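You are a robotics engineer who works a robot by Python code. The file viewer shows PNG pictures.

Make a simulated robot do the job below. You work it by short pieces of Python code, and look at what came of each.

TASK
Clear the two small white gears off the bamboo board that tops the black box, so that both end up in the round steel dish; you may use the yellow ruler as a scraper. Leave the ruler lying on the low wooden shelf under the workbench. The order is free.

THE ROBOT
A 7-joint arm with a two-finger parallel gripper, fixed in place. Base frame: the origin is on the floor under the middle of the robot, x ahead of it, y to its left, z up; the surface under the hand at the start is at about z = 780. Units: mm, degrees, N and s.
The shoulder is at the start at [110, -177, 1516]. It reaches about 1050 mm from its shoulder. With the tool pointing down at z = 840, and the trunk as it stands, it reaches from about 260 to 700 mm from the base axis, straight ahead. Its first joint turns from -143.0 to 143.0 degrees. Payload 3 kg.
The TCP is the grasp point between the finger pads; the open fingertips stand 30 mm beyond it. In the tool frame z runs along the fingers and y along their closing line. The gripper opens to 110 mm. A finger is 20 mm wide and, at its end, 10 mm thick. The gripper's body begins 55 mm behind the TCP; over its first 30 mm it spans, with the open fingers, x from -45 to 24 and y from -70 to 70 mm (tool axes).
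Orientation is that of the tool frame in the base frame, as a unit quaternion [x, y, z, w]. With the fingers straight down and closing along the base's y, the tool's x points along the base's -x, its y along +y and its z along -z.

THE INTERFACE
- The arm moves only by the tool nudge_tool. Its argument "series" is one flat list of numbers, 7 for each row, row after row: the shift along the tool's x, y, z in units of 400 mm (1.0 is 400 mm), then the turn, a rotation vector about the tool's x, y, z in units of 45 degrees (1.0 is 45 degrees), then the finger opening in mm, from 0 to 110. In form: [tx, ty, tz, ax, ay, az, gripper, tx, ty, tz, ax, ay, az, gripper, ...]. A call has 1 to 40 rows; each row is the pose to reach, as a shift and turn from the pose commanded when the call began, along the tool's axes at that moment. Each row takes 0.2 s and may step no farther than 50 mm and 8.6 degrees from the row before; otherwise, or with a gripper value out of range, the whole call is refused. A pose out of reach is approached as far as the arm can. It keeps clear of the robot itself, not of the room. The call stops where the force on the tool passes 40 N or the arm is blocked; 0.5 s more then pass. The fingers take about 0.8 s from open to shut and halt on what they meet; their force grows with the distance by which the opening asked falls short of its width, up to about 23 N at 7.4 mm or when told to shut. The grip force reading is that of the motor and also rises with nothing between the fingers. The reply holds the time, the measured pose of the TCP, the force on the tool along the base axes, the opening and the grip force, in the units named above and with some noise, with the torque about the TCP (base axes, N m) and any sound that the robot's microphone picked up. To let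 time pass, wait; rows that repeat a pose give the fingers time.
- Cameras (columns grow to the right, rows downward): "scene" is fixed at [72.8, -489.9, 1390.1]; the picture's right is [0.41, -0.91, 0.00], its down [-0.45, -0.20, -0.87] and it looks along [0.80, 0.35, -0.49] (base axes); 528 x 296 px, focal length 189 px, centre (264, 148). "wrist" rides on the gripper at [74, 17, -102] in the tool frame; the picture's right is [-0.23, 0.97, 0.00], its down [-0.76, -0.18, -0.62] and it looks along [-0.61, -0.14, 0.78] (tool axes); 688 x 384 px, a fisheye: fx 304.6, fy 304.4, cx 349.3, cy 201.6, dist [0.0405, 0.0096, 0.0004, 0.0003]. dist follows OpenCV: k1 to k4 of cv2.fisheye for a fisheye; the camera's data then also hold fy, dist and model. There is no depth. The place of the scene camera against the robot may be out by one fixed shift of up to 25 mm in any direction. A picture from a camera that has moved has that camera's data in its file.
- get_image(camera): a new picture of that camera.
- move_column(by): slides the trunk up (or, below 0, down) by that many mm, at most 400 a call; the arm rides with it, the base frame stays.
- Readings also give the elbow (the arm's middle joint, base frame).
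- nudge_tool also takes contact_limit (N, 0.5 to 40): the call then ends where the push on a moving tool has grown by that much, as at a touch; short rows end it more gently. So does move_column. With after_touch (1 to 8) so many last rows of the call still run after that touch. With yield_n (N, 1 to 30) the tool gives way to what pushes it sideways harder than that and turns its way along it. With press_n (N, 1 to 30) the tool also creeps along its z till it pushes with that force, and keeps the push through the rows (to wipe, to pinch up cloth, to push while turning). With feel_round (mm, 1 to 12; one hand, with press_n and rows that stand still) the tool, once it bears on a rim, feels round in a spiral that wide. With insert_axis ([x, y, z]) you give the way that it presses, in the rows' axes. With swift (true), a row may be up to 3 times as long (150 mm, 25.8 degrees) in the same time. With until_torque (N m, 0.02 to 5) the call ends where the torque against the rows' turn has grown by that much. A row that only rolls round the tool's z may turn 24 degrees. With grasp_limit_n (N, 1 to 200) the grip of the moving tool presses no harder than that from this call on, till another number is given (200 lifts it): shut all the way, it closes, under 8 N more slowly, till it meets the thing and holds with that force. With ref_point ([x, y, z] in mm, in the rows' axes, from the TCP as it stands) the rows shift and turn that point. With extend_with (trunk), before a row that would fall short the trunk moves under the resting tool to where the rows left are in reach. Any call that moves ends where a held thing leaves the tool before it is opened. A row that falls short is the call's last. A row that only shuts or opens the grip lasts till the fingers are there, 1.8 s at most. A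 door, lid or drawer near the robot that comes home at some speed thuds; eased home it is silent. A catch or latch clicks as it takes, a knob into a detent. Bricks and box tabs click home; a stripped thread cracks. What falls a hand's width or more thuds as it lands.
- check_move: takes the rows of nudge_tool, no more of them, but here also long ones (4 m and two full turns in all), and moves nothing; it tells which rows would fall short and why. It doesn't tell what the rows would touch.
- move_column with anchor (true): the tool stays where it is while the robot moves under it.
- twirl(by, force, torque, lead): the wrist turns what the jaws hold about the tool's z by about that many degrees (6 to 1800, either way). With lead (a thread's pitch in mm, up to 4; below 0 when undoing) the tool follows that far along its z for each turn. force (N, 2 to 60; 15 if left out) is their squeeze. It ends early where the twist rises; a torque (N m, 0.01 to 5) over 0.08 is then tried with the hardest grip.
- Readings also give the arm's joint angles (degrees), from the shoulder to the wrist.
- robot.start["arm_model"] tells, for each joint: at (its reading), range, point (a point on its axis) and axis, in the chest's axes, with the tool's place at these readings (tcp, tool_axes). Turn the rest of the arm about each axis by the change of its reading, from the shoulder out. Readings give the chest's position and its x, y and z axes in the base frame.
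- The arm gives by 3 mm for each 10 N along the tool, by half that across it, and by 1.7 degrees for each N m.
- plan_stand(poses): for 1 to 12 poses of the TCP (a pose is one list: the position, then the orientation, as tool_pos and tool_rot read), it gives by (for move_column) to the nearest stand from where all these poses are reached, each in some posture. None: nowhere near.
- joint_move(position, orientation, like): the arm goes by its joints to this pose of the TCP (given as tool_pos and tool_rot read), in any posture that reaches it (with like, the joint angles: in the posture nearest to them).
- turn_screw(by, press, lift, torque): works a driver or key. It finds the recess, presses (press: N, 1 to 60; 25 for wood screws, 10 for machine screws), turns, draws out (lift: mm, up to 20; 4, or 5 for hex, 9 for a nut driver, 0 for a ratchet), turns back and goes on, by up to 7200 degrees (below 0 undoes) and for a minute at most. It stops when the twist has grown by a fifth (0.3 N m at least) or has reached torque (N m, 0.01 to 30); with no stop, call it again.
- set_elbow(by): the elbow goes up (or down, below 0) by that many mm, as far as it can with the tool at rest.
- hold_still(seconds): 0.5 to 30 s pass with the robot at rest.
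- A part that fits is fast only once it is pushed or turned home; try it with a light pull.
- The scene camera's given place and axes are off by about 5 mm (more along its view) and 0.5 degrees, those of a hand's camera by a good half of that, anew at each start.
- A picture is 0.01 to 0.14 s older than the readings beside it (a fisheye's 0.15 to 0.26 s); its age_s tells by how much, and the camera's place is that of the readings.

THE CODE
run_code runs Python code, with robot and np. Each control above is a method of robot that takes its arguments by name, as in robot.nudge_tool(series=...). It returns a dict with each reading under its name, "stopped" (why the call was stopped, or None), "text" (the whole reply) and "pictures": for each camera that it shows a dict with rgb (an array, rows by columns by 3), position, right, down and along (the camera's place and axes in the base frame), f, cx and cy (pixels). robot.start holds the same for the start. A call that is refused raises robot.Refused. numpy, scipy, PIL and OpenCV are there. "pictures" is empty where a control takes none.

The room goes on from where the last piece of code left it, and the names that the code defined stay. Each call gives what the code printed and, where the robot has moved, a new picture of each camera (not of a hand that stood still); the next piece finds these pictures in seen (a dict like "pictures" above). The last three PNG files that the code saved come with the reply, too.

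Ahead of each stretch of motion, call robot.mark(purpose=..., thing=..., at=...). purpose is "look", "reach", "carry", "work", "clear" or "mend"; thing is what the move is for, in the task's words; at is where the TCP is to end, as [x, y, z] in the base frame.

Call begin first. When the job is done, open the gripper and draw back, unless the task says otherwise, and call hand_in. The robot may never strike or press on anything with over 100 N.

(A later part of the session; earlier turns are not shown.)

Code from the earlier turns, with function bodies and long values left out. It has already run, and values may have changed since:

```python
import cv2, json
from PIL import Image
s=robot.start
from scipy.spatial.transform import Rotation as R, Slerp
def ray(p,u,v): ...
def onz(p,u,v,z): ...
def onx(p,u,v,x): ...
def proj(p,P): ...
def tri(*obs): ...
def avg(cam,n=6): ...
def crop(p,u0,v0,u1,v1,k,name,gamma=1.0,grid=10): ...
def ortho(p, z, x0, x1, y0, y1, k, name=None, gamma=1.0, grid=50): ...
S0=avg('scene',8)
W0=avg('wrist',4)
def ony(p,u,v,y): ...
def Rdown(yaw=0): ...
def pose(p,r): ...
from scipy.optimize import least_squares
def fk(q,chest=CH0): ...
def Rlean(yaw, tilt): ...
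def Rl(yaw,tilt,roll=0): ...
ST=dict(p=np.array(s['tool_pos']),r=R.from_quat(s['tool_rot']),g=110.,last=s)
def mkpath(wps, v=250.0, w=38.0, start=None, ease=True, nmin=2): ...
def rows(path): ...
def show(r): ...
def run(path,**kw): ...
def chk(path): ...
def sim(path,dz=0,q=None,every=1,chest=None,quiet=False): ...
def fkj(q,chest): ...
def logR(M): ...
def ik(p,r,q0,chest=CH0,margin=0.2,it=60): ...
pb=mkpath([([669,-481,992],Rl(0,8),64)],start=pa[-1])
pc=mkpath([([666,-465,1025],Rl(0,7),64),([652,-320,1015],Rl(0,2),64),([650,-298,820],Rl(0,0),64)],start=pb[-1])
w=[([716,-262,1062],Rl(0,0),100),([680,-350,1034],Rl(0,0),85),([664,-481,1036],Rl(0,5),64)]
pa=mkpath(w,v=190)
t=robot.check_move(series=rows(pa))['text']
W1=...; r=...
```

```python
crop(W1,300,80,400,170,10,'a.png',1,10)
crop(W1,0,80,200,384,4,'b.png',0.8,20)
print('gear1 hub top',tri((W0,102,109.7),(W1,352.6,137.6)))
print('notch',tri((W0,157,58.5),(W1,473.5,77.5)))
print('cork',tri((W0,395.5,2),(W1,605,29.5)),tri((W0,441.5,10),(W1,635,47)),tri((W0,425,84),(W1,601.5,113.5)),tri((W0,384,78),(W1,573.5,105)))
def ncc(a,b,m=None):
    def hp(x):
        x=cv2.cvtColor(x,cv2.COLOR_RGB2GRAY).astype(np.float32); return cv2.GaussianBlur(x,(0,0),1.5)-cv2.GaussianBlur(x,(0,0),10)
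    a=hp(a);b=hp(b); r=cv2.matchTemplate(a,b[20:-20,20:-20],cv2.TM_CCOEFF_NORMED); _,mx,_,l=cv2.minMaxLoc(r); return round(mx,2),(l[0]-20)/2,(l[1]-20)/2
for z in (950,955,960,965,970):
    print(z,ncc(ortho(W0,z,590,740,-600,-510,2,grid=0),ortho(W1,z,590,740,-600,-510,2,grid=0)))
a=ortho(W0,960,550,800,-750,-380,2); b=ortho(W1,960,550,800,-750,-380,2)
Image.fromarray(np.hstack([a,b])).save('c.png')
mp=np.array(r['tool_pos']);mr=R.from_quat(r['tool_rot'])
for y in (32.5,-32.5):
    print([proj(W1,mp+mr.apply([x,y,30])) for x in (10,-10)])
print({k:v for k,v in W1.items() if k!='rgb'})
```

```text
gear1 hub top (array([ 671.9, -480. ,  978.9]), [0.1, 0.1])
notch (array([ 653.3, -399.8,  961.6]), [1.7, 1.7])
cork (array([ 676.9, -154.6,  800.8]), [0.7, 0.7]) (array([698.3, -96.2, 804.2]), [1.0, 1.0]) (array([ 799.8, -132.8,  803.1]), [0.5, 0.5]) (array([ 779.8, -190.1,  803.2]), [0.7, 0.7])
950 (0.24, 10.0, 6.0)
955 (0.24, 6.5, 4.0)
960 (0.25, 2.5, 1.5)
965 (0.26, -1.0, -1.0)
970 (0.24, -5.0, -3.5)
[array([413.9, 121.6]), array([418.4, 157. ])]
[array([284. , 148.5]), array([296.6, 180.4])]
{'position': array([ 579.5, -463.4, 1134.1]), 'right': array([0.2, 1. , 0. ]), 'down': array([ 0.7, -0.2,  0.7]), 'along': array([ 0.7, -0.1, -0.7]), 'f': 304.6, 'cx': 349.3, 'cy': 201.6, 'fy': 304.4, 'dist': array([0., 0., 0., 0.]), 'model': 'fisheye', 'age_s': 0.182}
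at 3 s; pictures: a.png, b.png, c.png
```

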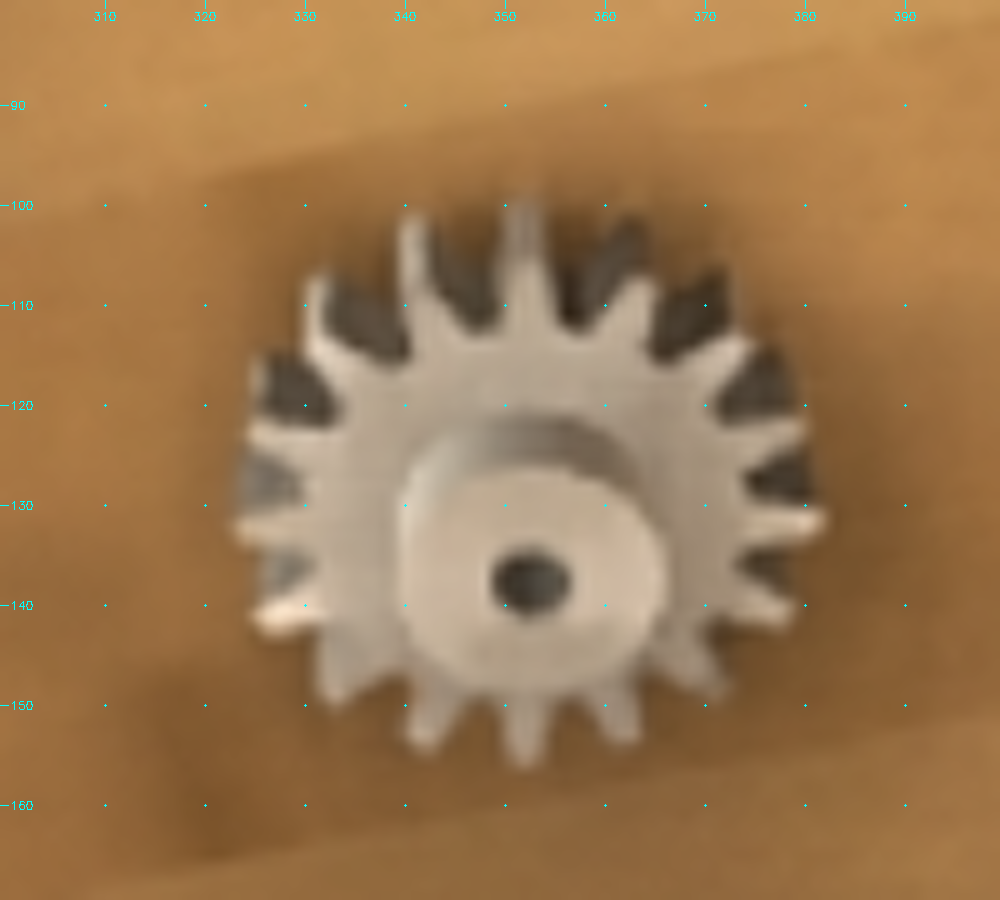

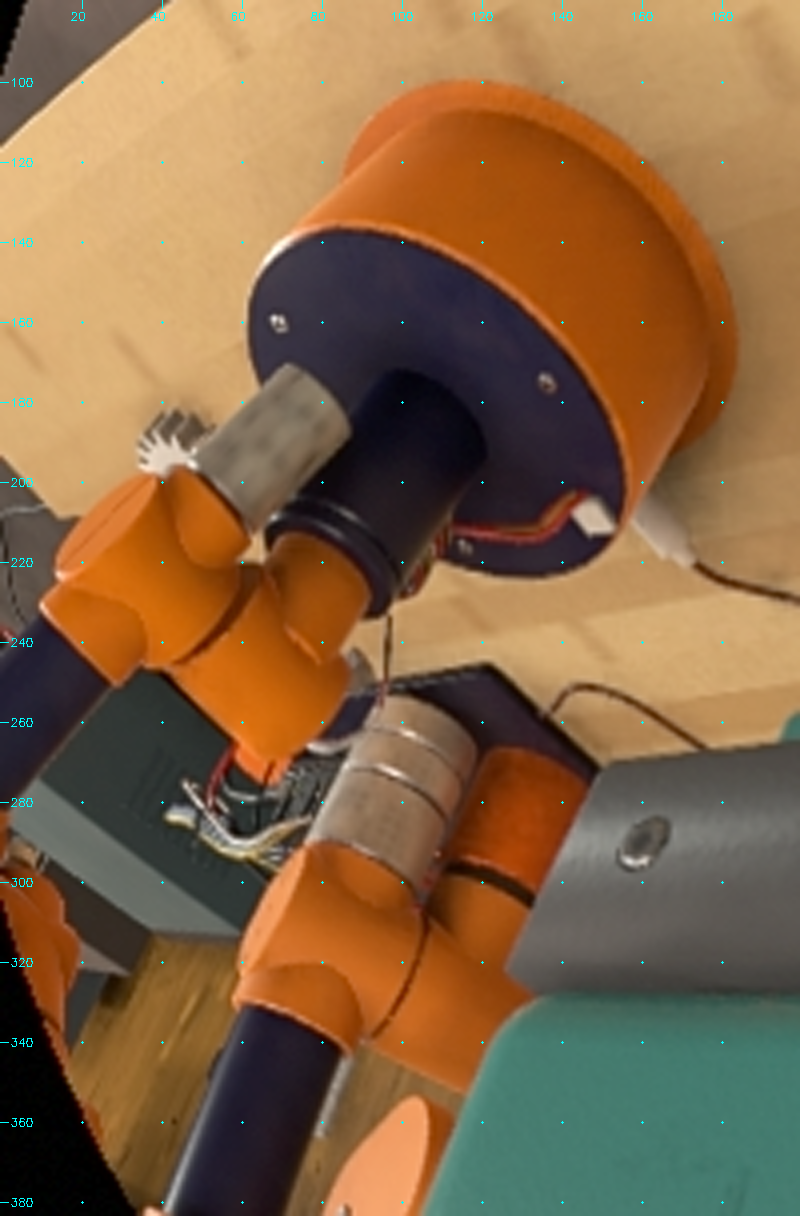

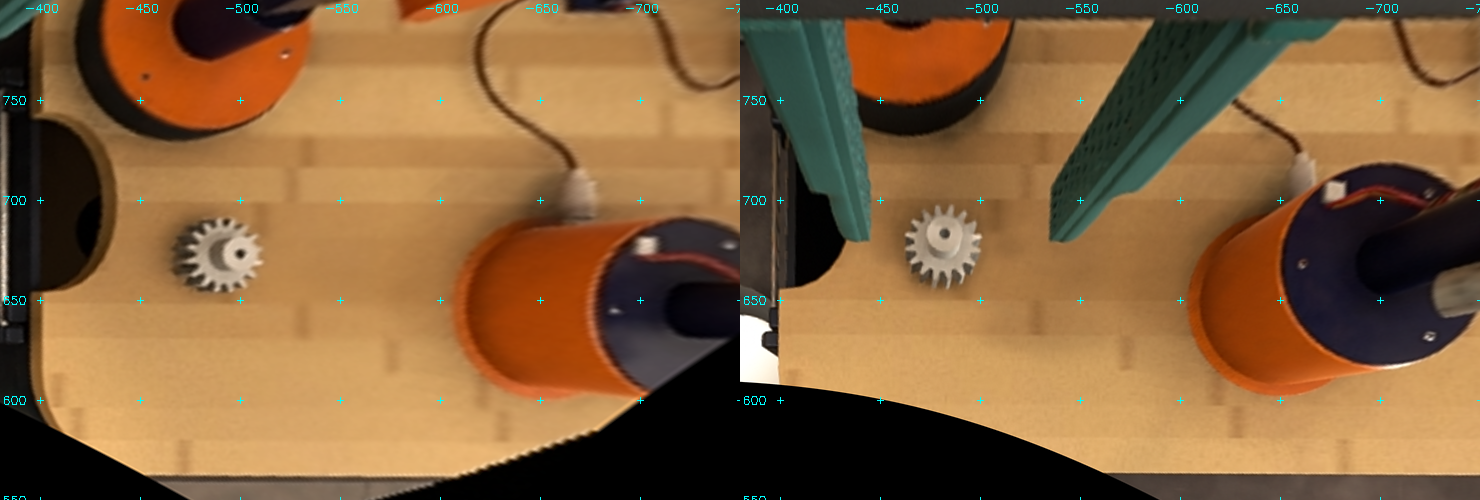

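```python
def cr(p,u0,v0,u1,v1,k,gamma=0.7,grid=10):
    crop(p,u0,v0,u1,v1,k,'/tmp/_t.jpg',gamma,grid); return np.array(Image.open('/tmp/_t.jpg'))
Image.fromarray(np.vstack([np.hstack([cr(W1,250,135,310,195,11),cr(W1,390,105,450,165,11)]),np.hstack([cr(W0,210,145,270,205,11),cr(W0,435,100,495,160,11)])])).save('a.png')
p0=np.array(s['tool_pos']);r0=R.from_quat(s['tool_rot'])
for y in (55,-55): print([proj(W0,p0+r0.apply([x,y,30])) for x in (10,-10)])
```

```text
[array([456.2, 115.8]), array([457.9, 150.8])]
[array([244.6, 160.2]), array([259. , 189.7])]
at 3 s; pictures: a.png
```

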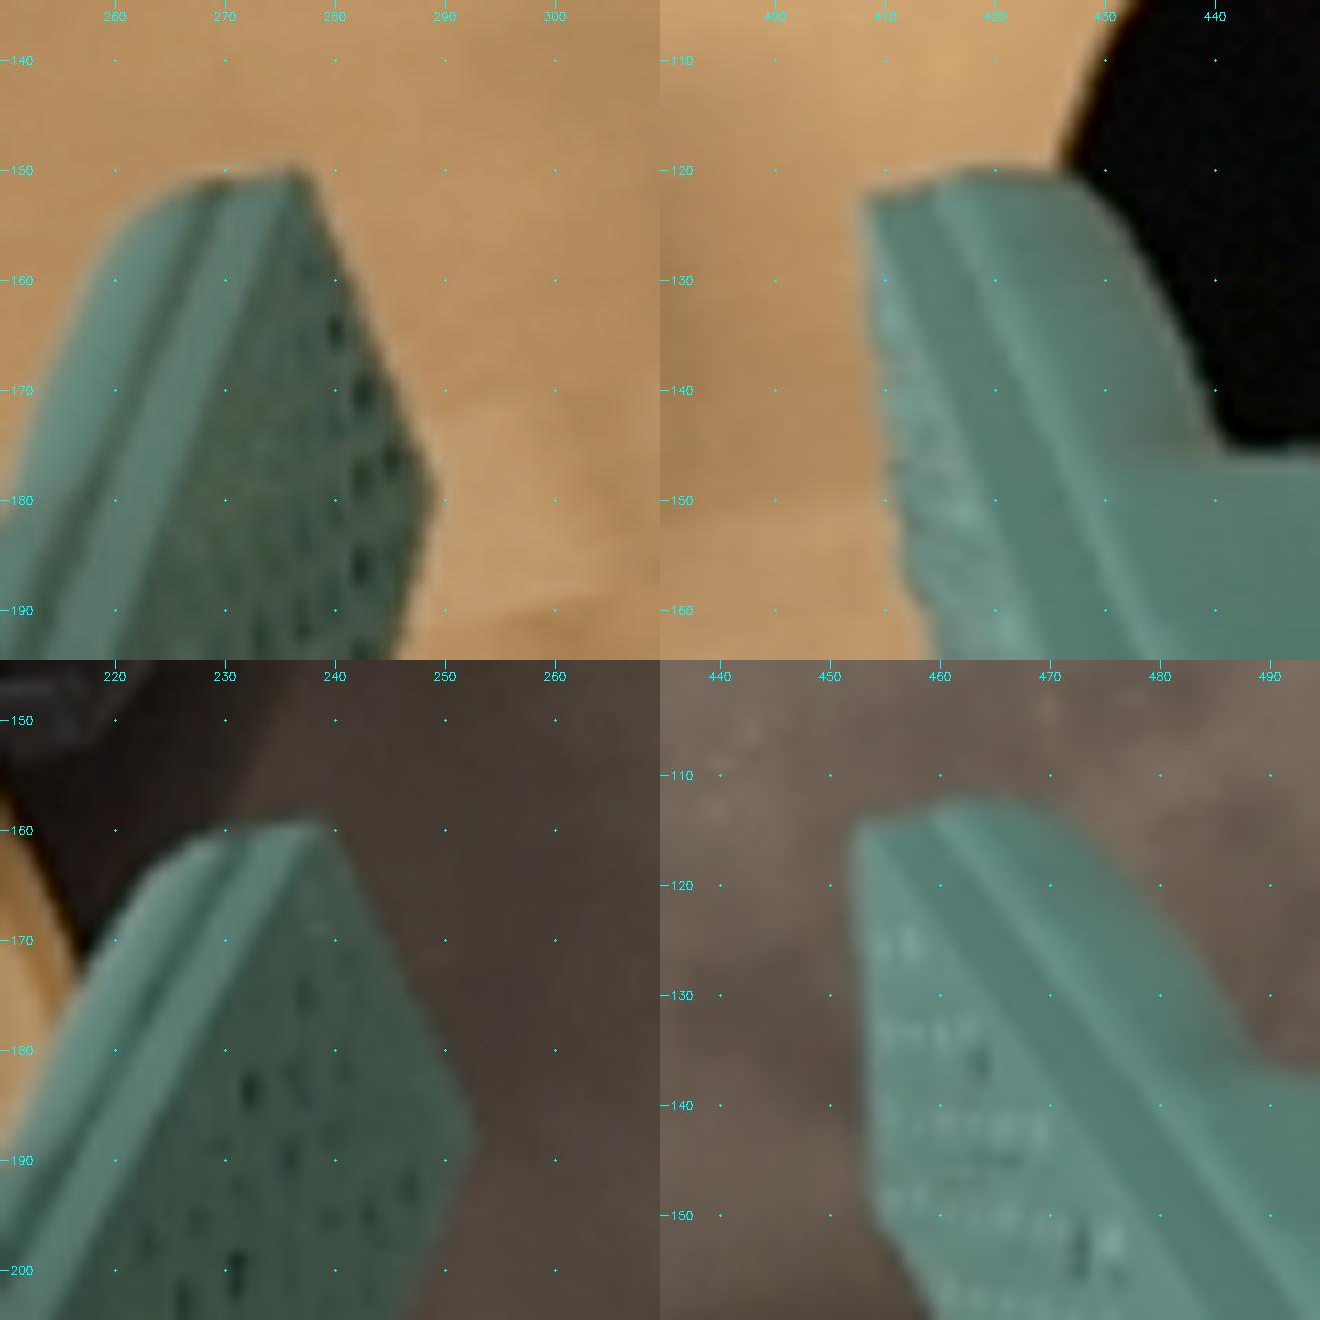

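```python
def fixw(p,res):
    p=dict(p); p['position']=np.array(p['position'])+R.from_quat(res['tool_rot']).apply([0,2.6,0]); return p
W0=fixw(W0,s); W1=fixw(W1,r)
def wpic(n=4): return fixw(avg('wrist',n),ST['last'])
g1=tri((W0,102,109.7),(W1,352.6,137.6))[0]; print(g1)
rg=Rl(0,3); tgt=np.array([g1[0],g1[1],964.6])-rg.apply([0,0,30])
robot.mark(purpose='reach',thing='left small white gear',at=[float(x) for x in tgt])
pb=mkpath([(tgt+[-1,0,12],rg,58)],v=90); r=run(pb)
r=run(mkpath([(tgt,rg,58)],v=25,ease=False),contact_limit=3)
W2=wpic(); crop(W2,0,0,688,384,2.2,'a.png',0.85,40)
```

```text
[ 671.9 -477.4  978.9]
stopped: None
time_s: 4.9
tool_pos: [669.6, -479.1, 1007.9]
tool_rot: [0.0, 1.0, 0.0, 0.029]
contact_force: [-0.2, 0.8, 0.7]
moment: [0.01, -0.01, 0.03]
opening: 59.0
gripper_force: 0.0
joint angles: [70.6, 31.4, -28.8, -4.3, 4.5, -23.9, -14.2]
elbow: [463.2, -425.3, 1336.8]
joints allow a turn about the tool's z of: [200.0, -150.0]
trunk travel left (down, up): [-823.0, 67.0]
chest position: [2.7, -4.0, 1430.5]
chest axes: [[1.0, 0.0001, -0.0018], [-0.0001, 1.0, 0.0027], [0.0018, -0.0027, 1.0]]
rows 4 err [ 0.3 -1.7  1.3] 0.32
RESYNC to measured
stopped: None
time_s: 6.5
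tool_pos: [672.5, -478.8, 995.8]
tool_rot: [-0.001, 1.0, 0.0, 0.029]
contact_force: [0.4, -0.4, -1.1]
moment: [0.01, -0.01, 0.0]
opening: 59.0
gripper_force: 0.0
joint angles: [69.0, 31.0, -27.8, -4.5, 3.3, -23.5, -14.4]
elbow: [463.2, -427.9, 1330.0]
joints allow a turn about the tool's z of: [200.0, -150.0]
trunk travel left (down, up): [-823.0, 67.0]
chest position: [2.8, -4.0, 1430.5]
chest axes: [[1.0, 0.0, -0.0019], [0.0, 1.0, 0.0027], [0.0019, -0.0027, 1.0]]
rows 3 err [ 2.2 -1.4  1.2] 0.34
at 7 s; pictures: scene, wrist, a.png
```

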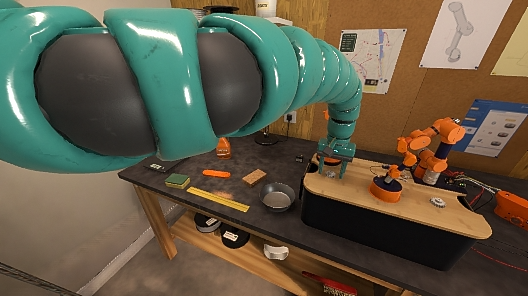

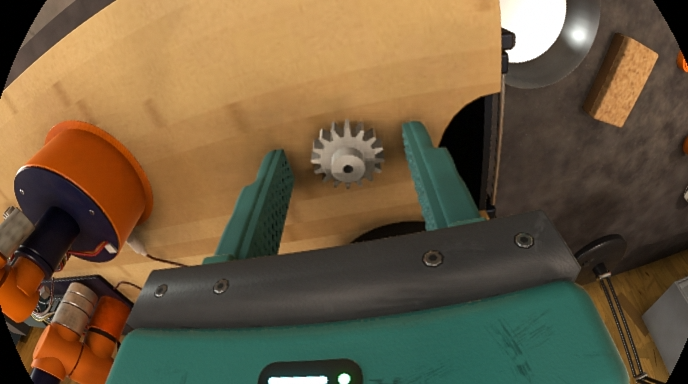

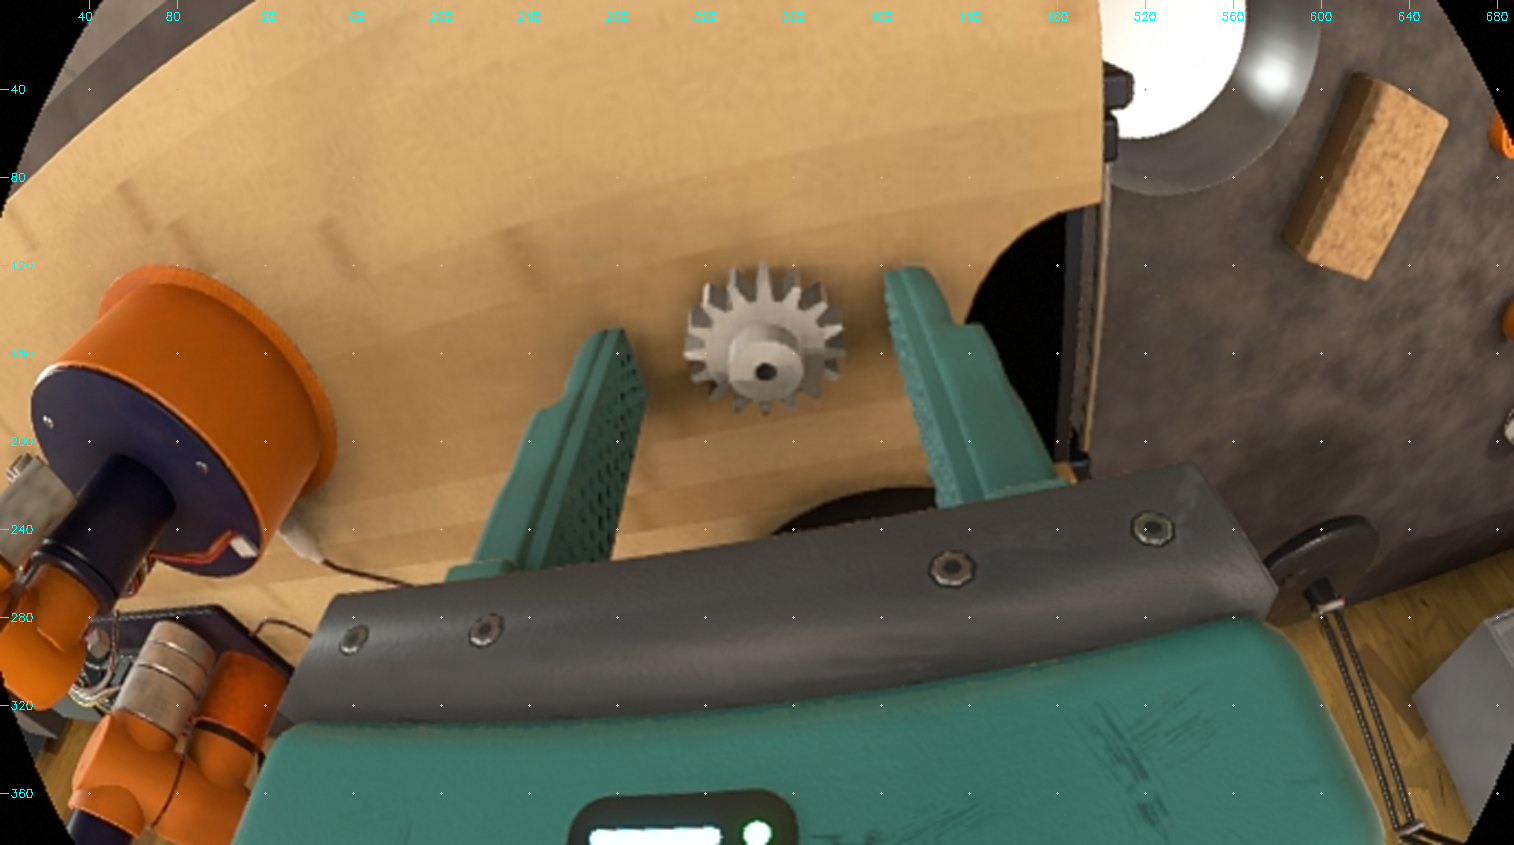

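```python
print(tri((W0,102,109.7),(W1,352.6,137.6),(W2,347.4,168.6)))
tgt2=ST['p']+[-1.5,0.5,-1.2]
r=run([(tgt2,ST['r'],48)]+[(tgt2,ST['r'],0)]*2,grasp_limit_n=18)
W3=wpic()
# dish
a=ortho(W0,783,560,760,-400,-200,3,gamma=.7,grid=20); b=ortho(W1,783,560,760,-400,-200,3,gamma=.7,grid=20)
c=ortho(W0,825,560,760,-400,-200,3,gamma=.7,grid=20); d=ortho(W1,825,560,760,-400,-200,3,gamma=.7,grid=20)
Image.fromarray(np.vstack([np.hstack([a,b]),np.hstack([c,d])])).save('a.png')
```

```text
(array([ 671.6, -477. ,  979. ]), [0.3, 0.6, 0.9])
stopped: None
time_s: 8.1
tool_pos: [669.2, -478.2, 993.7]
tool_rot: [0.0, 1.0, -0.001, 0.026]
contact_force: [-0.7, 0.8, 1.3]
mean force: [0.03, 0.21, 1.46]
moment: [0.03, 0.03, -0.03]
opening: 33.0
gripper_force: 18.3
joint angles: [69.3, 31.1, -28.0, -4.7, 3.5, -23.3, -14.3]
elbow: [463.2, -427.9, 1330.0]
joints allow a turn about the tool's z of: [200.0, -150.0]
trunk travel left (down, up): [-823.0, 67.0]
chest position: [2.7, -3.9, 1430.5]
chest axes: [[1.0, 0.0, -0.0018], [0.0, 1.0, 0.0026], [0.0018, -0.0026, 1.0]]
rows 3 err [-1.8  0.1 -0.9] 0.38
at 8 s; pictures: scene, wrist, a.png
```

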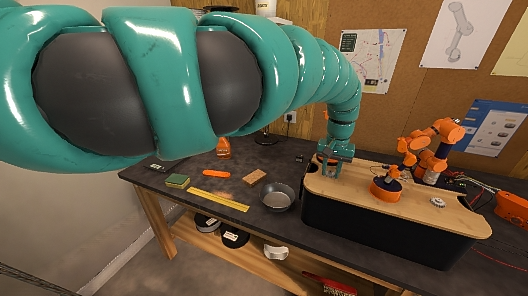

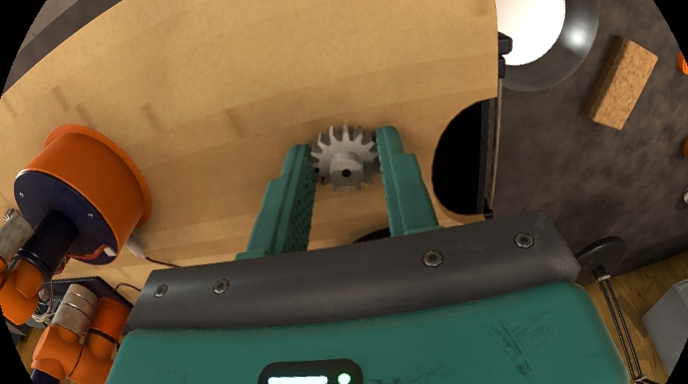

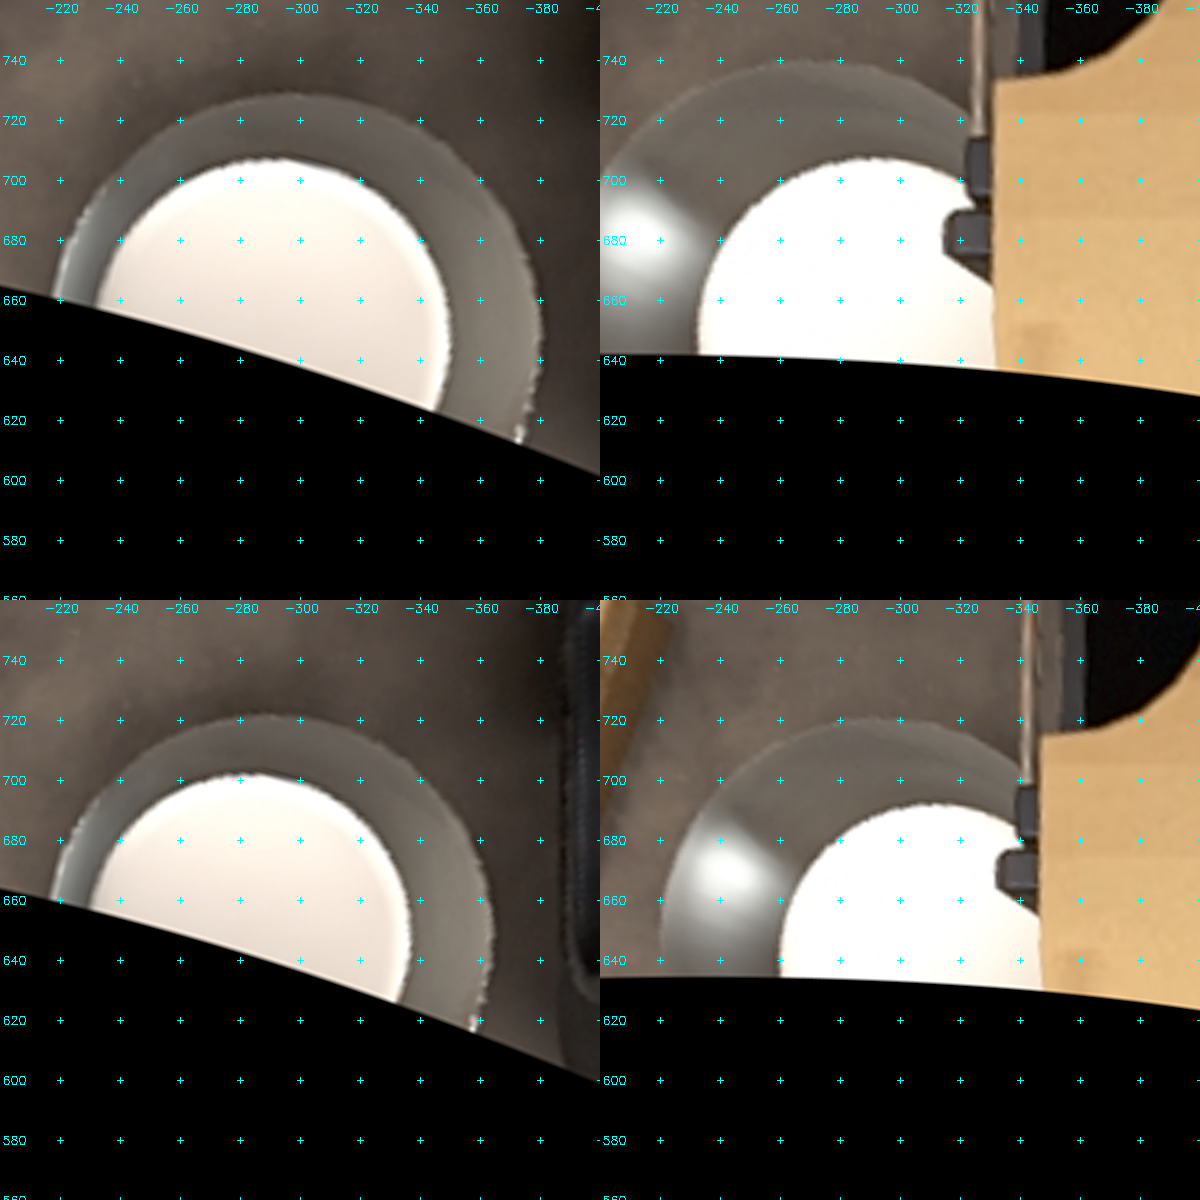

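```python
rd=Rl(0,3)
w=[([668,-468,1018],rd,0),([670,-400,1024],rd,0),([673,-318,1010],rd,0),([675,-290,950],rd,0),([675,-289,824],rd,0)]
pc=mkpath(w,v=210); t=robot.check_move(series=rows(pc))['text']; print(t,len(pc))
if t.startswith('every'):
    robot.mark(purpose='carry',thing='left small white gear',at=[675,-289,814])
    r=run(pc)
    r=run(mkpath([([675,-289,813.5],rd,0)],v=25,ease=False),contact_limit=3)
    W4=wpic()
```

```text
every row is in reach 11
RESYNC to measured
stopped: stopped in row 1: the force on the tool passed its limit at 55 N (the readings are from after the stop); the commanded pose is now the measured one
time_s: 9.4
tool_pos: [670.8, -474.5, 993.2]
tool_rot: [-0.004, 1.0, 0.0, 0.023]
contact_force: [0.2, 0.8, 1.2]
moment: [-0.03, 0.0, 0.02]
opening: 33.0
gripper_force: 17.5
joint angles: [70.0, 30.1, -28.3, -3.3, 0.8, -24.8, -14.0]
elbow: [461.5, -426.6, 1314.8]
joints allow a turn about the tool's z of: [200.0, -150.0]
trunk travel left (down, up): [-818.0, 72.0]
chest position: [2.0, -3.1, 1425.1]
chest axes: [[1.0, 0.0, -0.0017], [0.0, 1.0, 0.0026], [0.0017, -0.0026, 1.0]]
stops so far: 1, the hardest at 55 N
stopped in row 1: the force on the tool passed its limit at 55 N (the readings are from after the stop); the commanded pose is now the measured one
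rows 11 err [  -4.2 -185.5  169.2] 0.59
Traceback (most recent call last):
  File "code16", line 8, in <module>
    r=run(mkpath([([675,-289,813.5],rd,0)],v=25,ease=False),contact_limit=3)
  File "code7", line 29, in run
    r=robot.nudge_tool(series=rows(path),**kw); ST['last']=r
Refused: series must be a list of 7 to 280 entries
at 9 s; hardest force stop 55 N; pictures: scene, wrist
```

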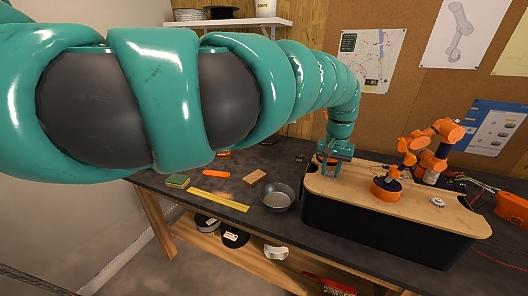

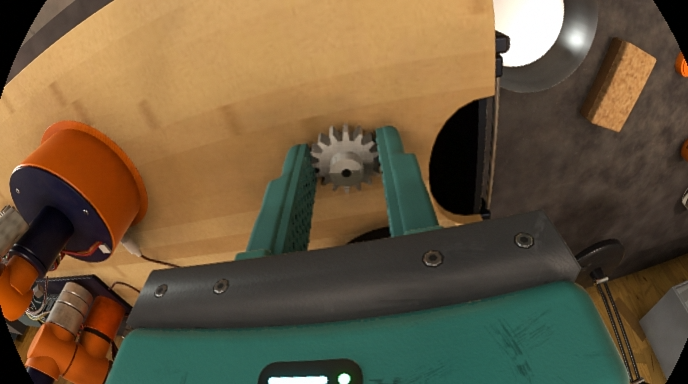

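```python
class Halt(Exception): pass
def go(path,check=True,allow_stop=False,**kw):
    if check:
        t=robot.check_move(series=rows(path))['text']
        if not t.startswith('every'): raise Halt(t)
    r=run(path,**kw)
    if r['stopped'] and not allow_stop: raise Halt(r['stopped'])
    return r
robot.mark(purpose='carry',thing='left small white gear',at=[675,-289,814])
p=ST['p'].copy()
r=go(mkpath([(p+[0,0,24],ST['r'],0)],v=25,ease=False),contact_limit=8)
```

```text
stopped: None
time_s: 10.8
tool_pos: [672.2, -475.1, 1017.6]
tool_rot: [-0.004, 1.0, 0.001, 0.023]
contact_force: [0.4, 0.2, 0.7]
moment: [0.0, 0.0, 0.0]
opening: 33.0
gripper_force: 17.4
joint angles: [72.5, 30.9, -30.0, -2.8, 2.7, -25.9, -13.5]
elbow: [462.0, -427.3, 1332.2]
joints allow a turn about the tool's z of: [200.0, -150.0]
trunk travel left (down, up): [-818.0, 72.0]
chest position: [2.1, -3.3, 1425.1]
chest axes: [[1.0, 0.0, -0.0018], [0.0, 1.0, 0.0027], [0.0018, -0.0027, 1.0]]
stops so far: 1, the hardest at 55 N
rows 5 err [ 1.4 -0.6  0.4] 0.11
at 11 s; pictures: scene, wrist
```

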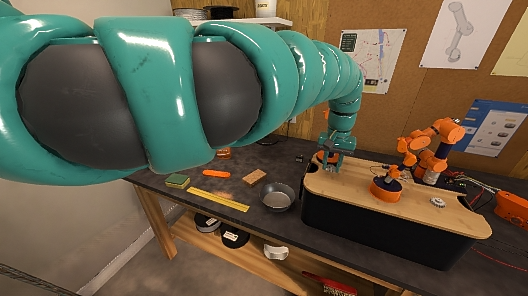

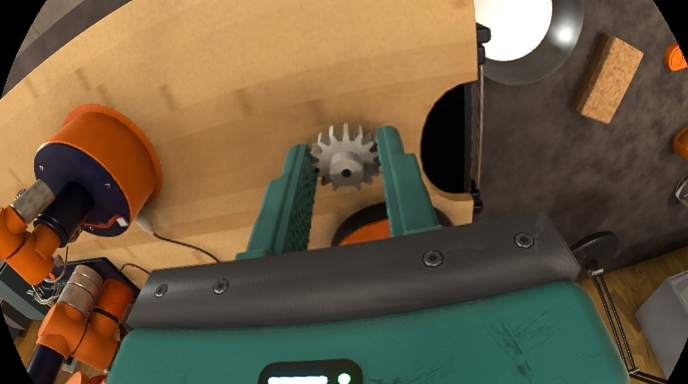

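```python
W4=wpic()
w=[([672,-400,1026],rd,0),([673,-318,1012],rd,0),([675,-290,950],rd,0),([675,-289,832],rd,0)]
r=go(mkpath(w,v=160))
W5=wpic()
```

```text
RESYNC to measured
stopped: None
time_s: 15.5
tool_pos: [677.4, -291.6, 830.7]
tool_rot: [-0.001, 1.0, -0.002, 0.025]
contact_force: [0.0, -0.8, 0.4]
moment: [0.01, -0.03, 0.0]
opening: 33.0
gripper_force: 18.1
joint angles: [48.3, 13.6, -23.8, 8.8, -33.7, -28.2, -11.2]
elbow: [452.8, -250.4, 1122.5]
joints allow a turn about the tool's z of: [180.0, -170.0]
trunk travel left (down, up): [-818.0, 72.0]
chest position: [2.7, -2.8, 1425.9]
chest axes: [[1.0, 0.0, -0.0019], [0.0, 1.0, 0.0019], [0.0019, -0.0019, 1.0]]
stops so far: 1, the hardest at 55 N
rows 13 err [ 2.4 -2.6 -1.3] 0.29
at 15 s; pictures: scene, wrist
```

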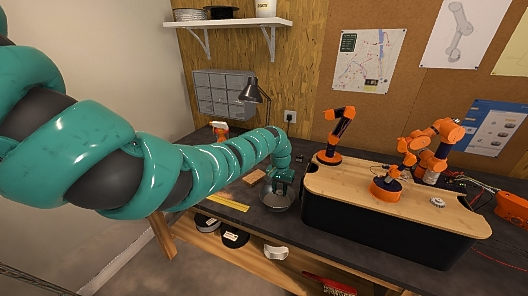

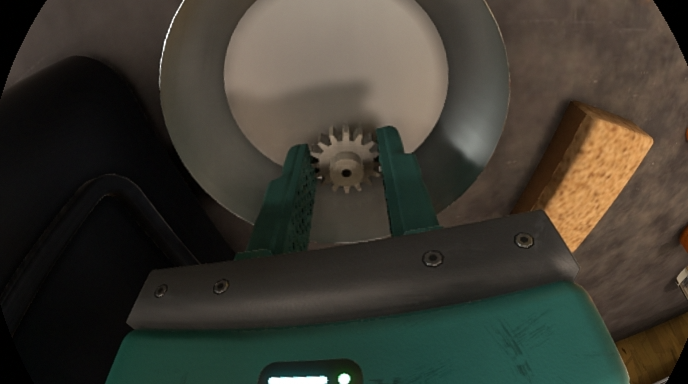

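```python
r=go(mkpath([([672,-290,814],rd,0)],v=25,ease=False),contact_limit=3,allow_stop=True)
robot.mark(purpose='clear',thing='left small white gear',at=[668,-292,880])
r=go([(ST['p'].copy(),ST['r'],46)],check=False)
W6=wpic()
```

```text
RESYNC to measured
stopped: None
time_s: 16.6
tool_pos: [669.3, -288.6, 815.8]
tool_rot: [-0.001, 1.0, -0.002, 0.028]
contact_force: [-0.4, -0.1, 0.4]
moment: [0.02, 0.04, 0.0]
opening: 33.0
gripper_force: 17.9
joint angles: [49.5, 13.2, -23.9, 8.3, -34.5, -27.2, -11.0]
elbow: [450.8, -244.8, 1110.6]
joints allow a turn about the tool's z of: [180.0, -170.0]
trunk travel left (down, up): [-818.0, 72.0]
chest position: [2.7, -2.9, 1426.1]
chest axes: [[1.0, 0.0, -0.0019], [0.0, 1.0, 0.0019], [0.0019, -0.0019, 1.0]]
stops so far: 1, the hardest at 55 N
rows 4 err [-2.7  1.4  1.8] 0.33
stopped: None
time_s: 17.4
tool_pos: [669.8, -288.5, 816.0]
tool_rot: [-0.001, 1.0, -0.001, 0.028]
contact_force: [0.1, -0.6, 0.0]
mean force: [0.19, 0.19, 0.01]
moment: [-0.02, 0.01, -0.02]
opening: 45.9
gripper_force: 0.1
joint angles: [49.5, 13.3, -23.8, 8.1, -34.3, -27.2, -10.8]
elbow: [449.2, -250.0, 1113.2]
joints allow a turn about the tool's z of: [180.0, -170.0]
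trunk travel left (down, up): [-818.0, 72.0]
chest position: [2.6, -2.8, 1426.1]
chest axes: [[1.0, 0.0, -0.0018], [0.0, 1.0, 0.0018], [0.0018, -0.0018, 1.0]]
stops so far: 1, the hardest at 55 N
rows 1 err [0.5 0.1 0.2] 0.11
at 17 s; pictures: scene, wrist
```

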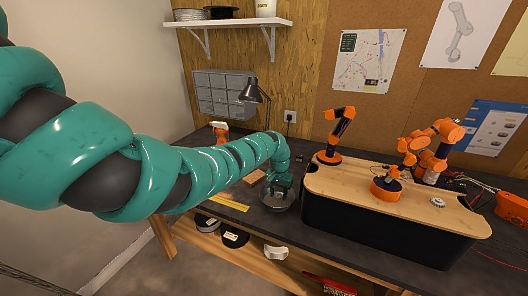

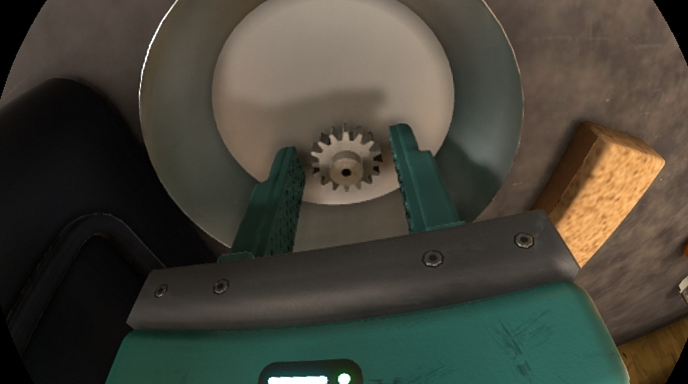

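```python
corr=[(g1,(330,171.3)),
 (tri((W0,157,58.5),(W1,473.5,77.5))[0],(306,172.5)),
 (tri((W0,395.5,2),(W1,605,29.5))[0],(250,184)),(tri((W0,441.5,10),(W1,635,47))[0],(241.7,178)),(tri((W0,425,84),(W1,601.5,113.5))[0],(258,168.3)),(tri((W0,384,78),(W1,573.5,105))[0],(266,173.5)),
 (np.array([727.7,-168.3,1097.8]),(257,122.3)),(np.array([727.7,-288.3,1097.8]),(285.7,127.2)),
 (onz(W0,194.5,139,963),(310.5,161.5)),(onz(W1,122,245,963),(413.5,182.5)),(np.array([648,-291,821.]),(276.7,194.3))]
for P_,uv in corr: print(P_,uv,proj(S0,P_)-uv)
def adj(p,x):
    p=dict(p); Rr=R.from_rotvec(np.radians(x[3:])); p['position']=np.array(p['position'])+x[:3]
    for k in ('right','down','along'): p[k]=Rr.apply(p[k])
    return p
o=least_squares(lambda x:np.r_[np.concatenate([proj(adj(S0,x),P_)-uv for P_,uv in corr])/0.5,x[:3]/15,x[3:]/0.4],np.zeros(6)); XS=o.x; print(np.round(XS,2).tolist(),o.fun*0.5)
SC0=adj(S0,XS)
print('gear2',onz(SC0,437.7,201.3,971),onz(SC0,438.3,199,979),onz(W1,42,195,971))
print('mid shoulder front face',tri((SC0,394,173),(W1,25,211)))
print('counterweight end',tri((SC0,387,180.5),(W1,76,178)))
for x in (610,625,640):
    print(x,'elbow',onx(SC0,409,160,x),'elbow right edge',onx(SC0,416.3,160,x),'top',onx(SC0,401,137,x),'wrist',onx(SC0,401.5,146,x),'shoulder right edge',onx(SC0,400,173,x))
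print('big shoulder face',tri((SC0,440,166.5),(W1,67,306)))
for x in (720,740): print('big elbow',onx(SC0,456,133,x),'big wrist',onx(SC0,420,142,x))
print('big wrist tri',tri((SC0,423.5,142),(W1,85,383)))
for n,uv in dict(r1=(186,190),r2=(190.5,185.7),r3=(249.5,206),r4=(245.3,211.7),corner=(117.5,173.5),edge2=(398,281.5)).items(): print(n,onz(SC0,*uv,781))
print('leg foot',onz(SC0,170.5,259.5,0),onz(SC0,177,251.5,0),onz(SC0,164,255,0))
crop(S0,360,110,480,220,11,'a.png',0.9)
ortho(SC0,971,620,720,-850,-740,8,'b.png',grid=20);
crop(W0,0,180,100,330,8,'c.png',0.8)
```

```text
[ 671.9 -477.4  978.9] (330, 171.3) [-2.   1.3]
[ 653.3 -397.2  961.6] (306, 172.5) [-1.7  1.3]
[ 676.9 -152.   800.8] (250, 184) [0.3 1.8]
[698.3 -93.6 804.2] (241.7, 178) [0.  1.4]
[ 799.8 -130.2  803.1] (258, 168.3) [-0.5  1.8]
[ 779.8 -187.5  803.2] (266, 173.5) [-0.   1.4]
[ 727.7 -168.3 1097.8] (257, 122.3) [0.  1.2]
[ 727.7 -288.3 1097.8] (285.7, 127.2) [-0.9  0.9]
[ 743.2 -396.5  963. ] (310.5, 161.5) [-1.2 -0.2]
[ 740.3 -746.8  963. ] (413.5, 182.5) [-2.6  2. ]
[ 648. -291.  821.] (276.7, 194.3) [-0.7  0.6]
[5.73, 8.76, -4.14, -0.19, 0.41, -0.29] [-0.4  0.1 -0.4  0.2  0.7  0.8  0.2  0.4 -0.3  0.7  0.3  0.3  0.4 -0.5 -0.  -0.7 -0.1 -1.5 -0.2  0.7  0.  -0.3  0.2  0.3 -0.1 -0.2  0.5 -0.4]
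gear2 [ 659.3 -789.4  971. ] [ 660.1 -788.1  979. ] [ 647.7 -785.3  971. ]
mid shoulder front face (array([ 617.4, -645.1, 1058.2]), [2.3, 2.3])
counterweight end (array([ 626.7, -638.6, 1022.3]), [2.4, 2.4])
610 elbow [ 610.  -662.9 1113.6] elbow right edge [ 610.  -677.6 1117.5] top [ 610.  -626.6 1173.5] wrist [ 610.  -635.1 1149.4] shoulder right edge [ 610.  -656.3 1069.3]
625 elbow [ 625. -668. 1106.] elbow right edge [ 625.  -683.1 1109.9] top [ 625.  -630.7 1167.5] wrist [ 625.  -639.5 1142.7] shoulder right edge [ 625.  -661.2 1060.3]
640 elbow [ 640.  -673.2 1098.3] elbow right edge [ 640.  -688.7 1102.3] top [ 640.  -634.8 1161.5] wrist [ 640.  -643.8 1136. ] shoulder right edge [ 640.  -666.2 1051.4]
big shoulder face (array([ 738.2, -789.2, 1043.2]), [2.0, 2.0])
big elbow [ 720.  -774.7 1165.1] big wrist [ 720.  -707.1 1122.9]
big elbow [ 740.  -783.9 1158.2] big wrist [ 740.  -714.1 1114.7]
big wrist tri (array([ 753.1, -727.6, 1110. ]), [1.1, 1.1])
r1 [544.3 118.  781. ]
r2 [576.  120.1 781. ]
r3 [ 575.7 -197.4  781. ]
r4 [ 541.8 -195.8  781. ]
corner [497.8 537.1 781. ]
edge2 [ 492.9 -722.1  781. ]
leg foot [532.9 459.6   0. ] [597.2 462.3   0. ] [538.3 530.2   0. ]
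at 17 s; pictures: a.png, b.png, c.png
```

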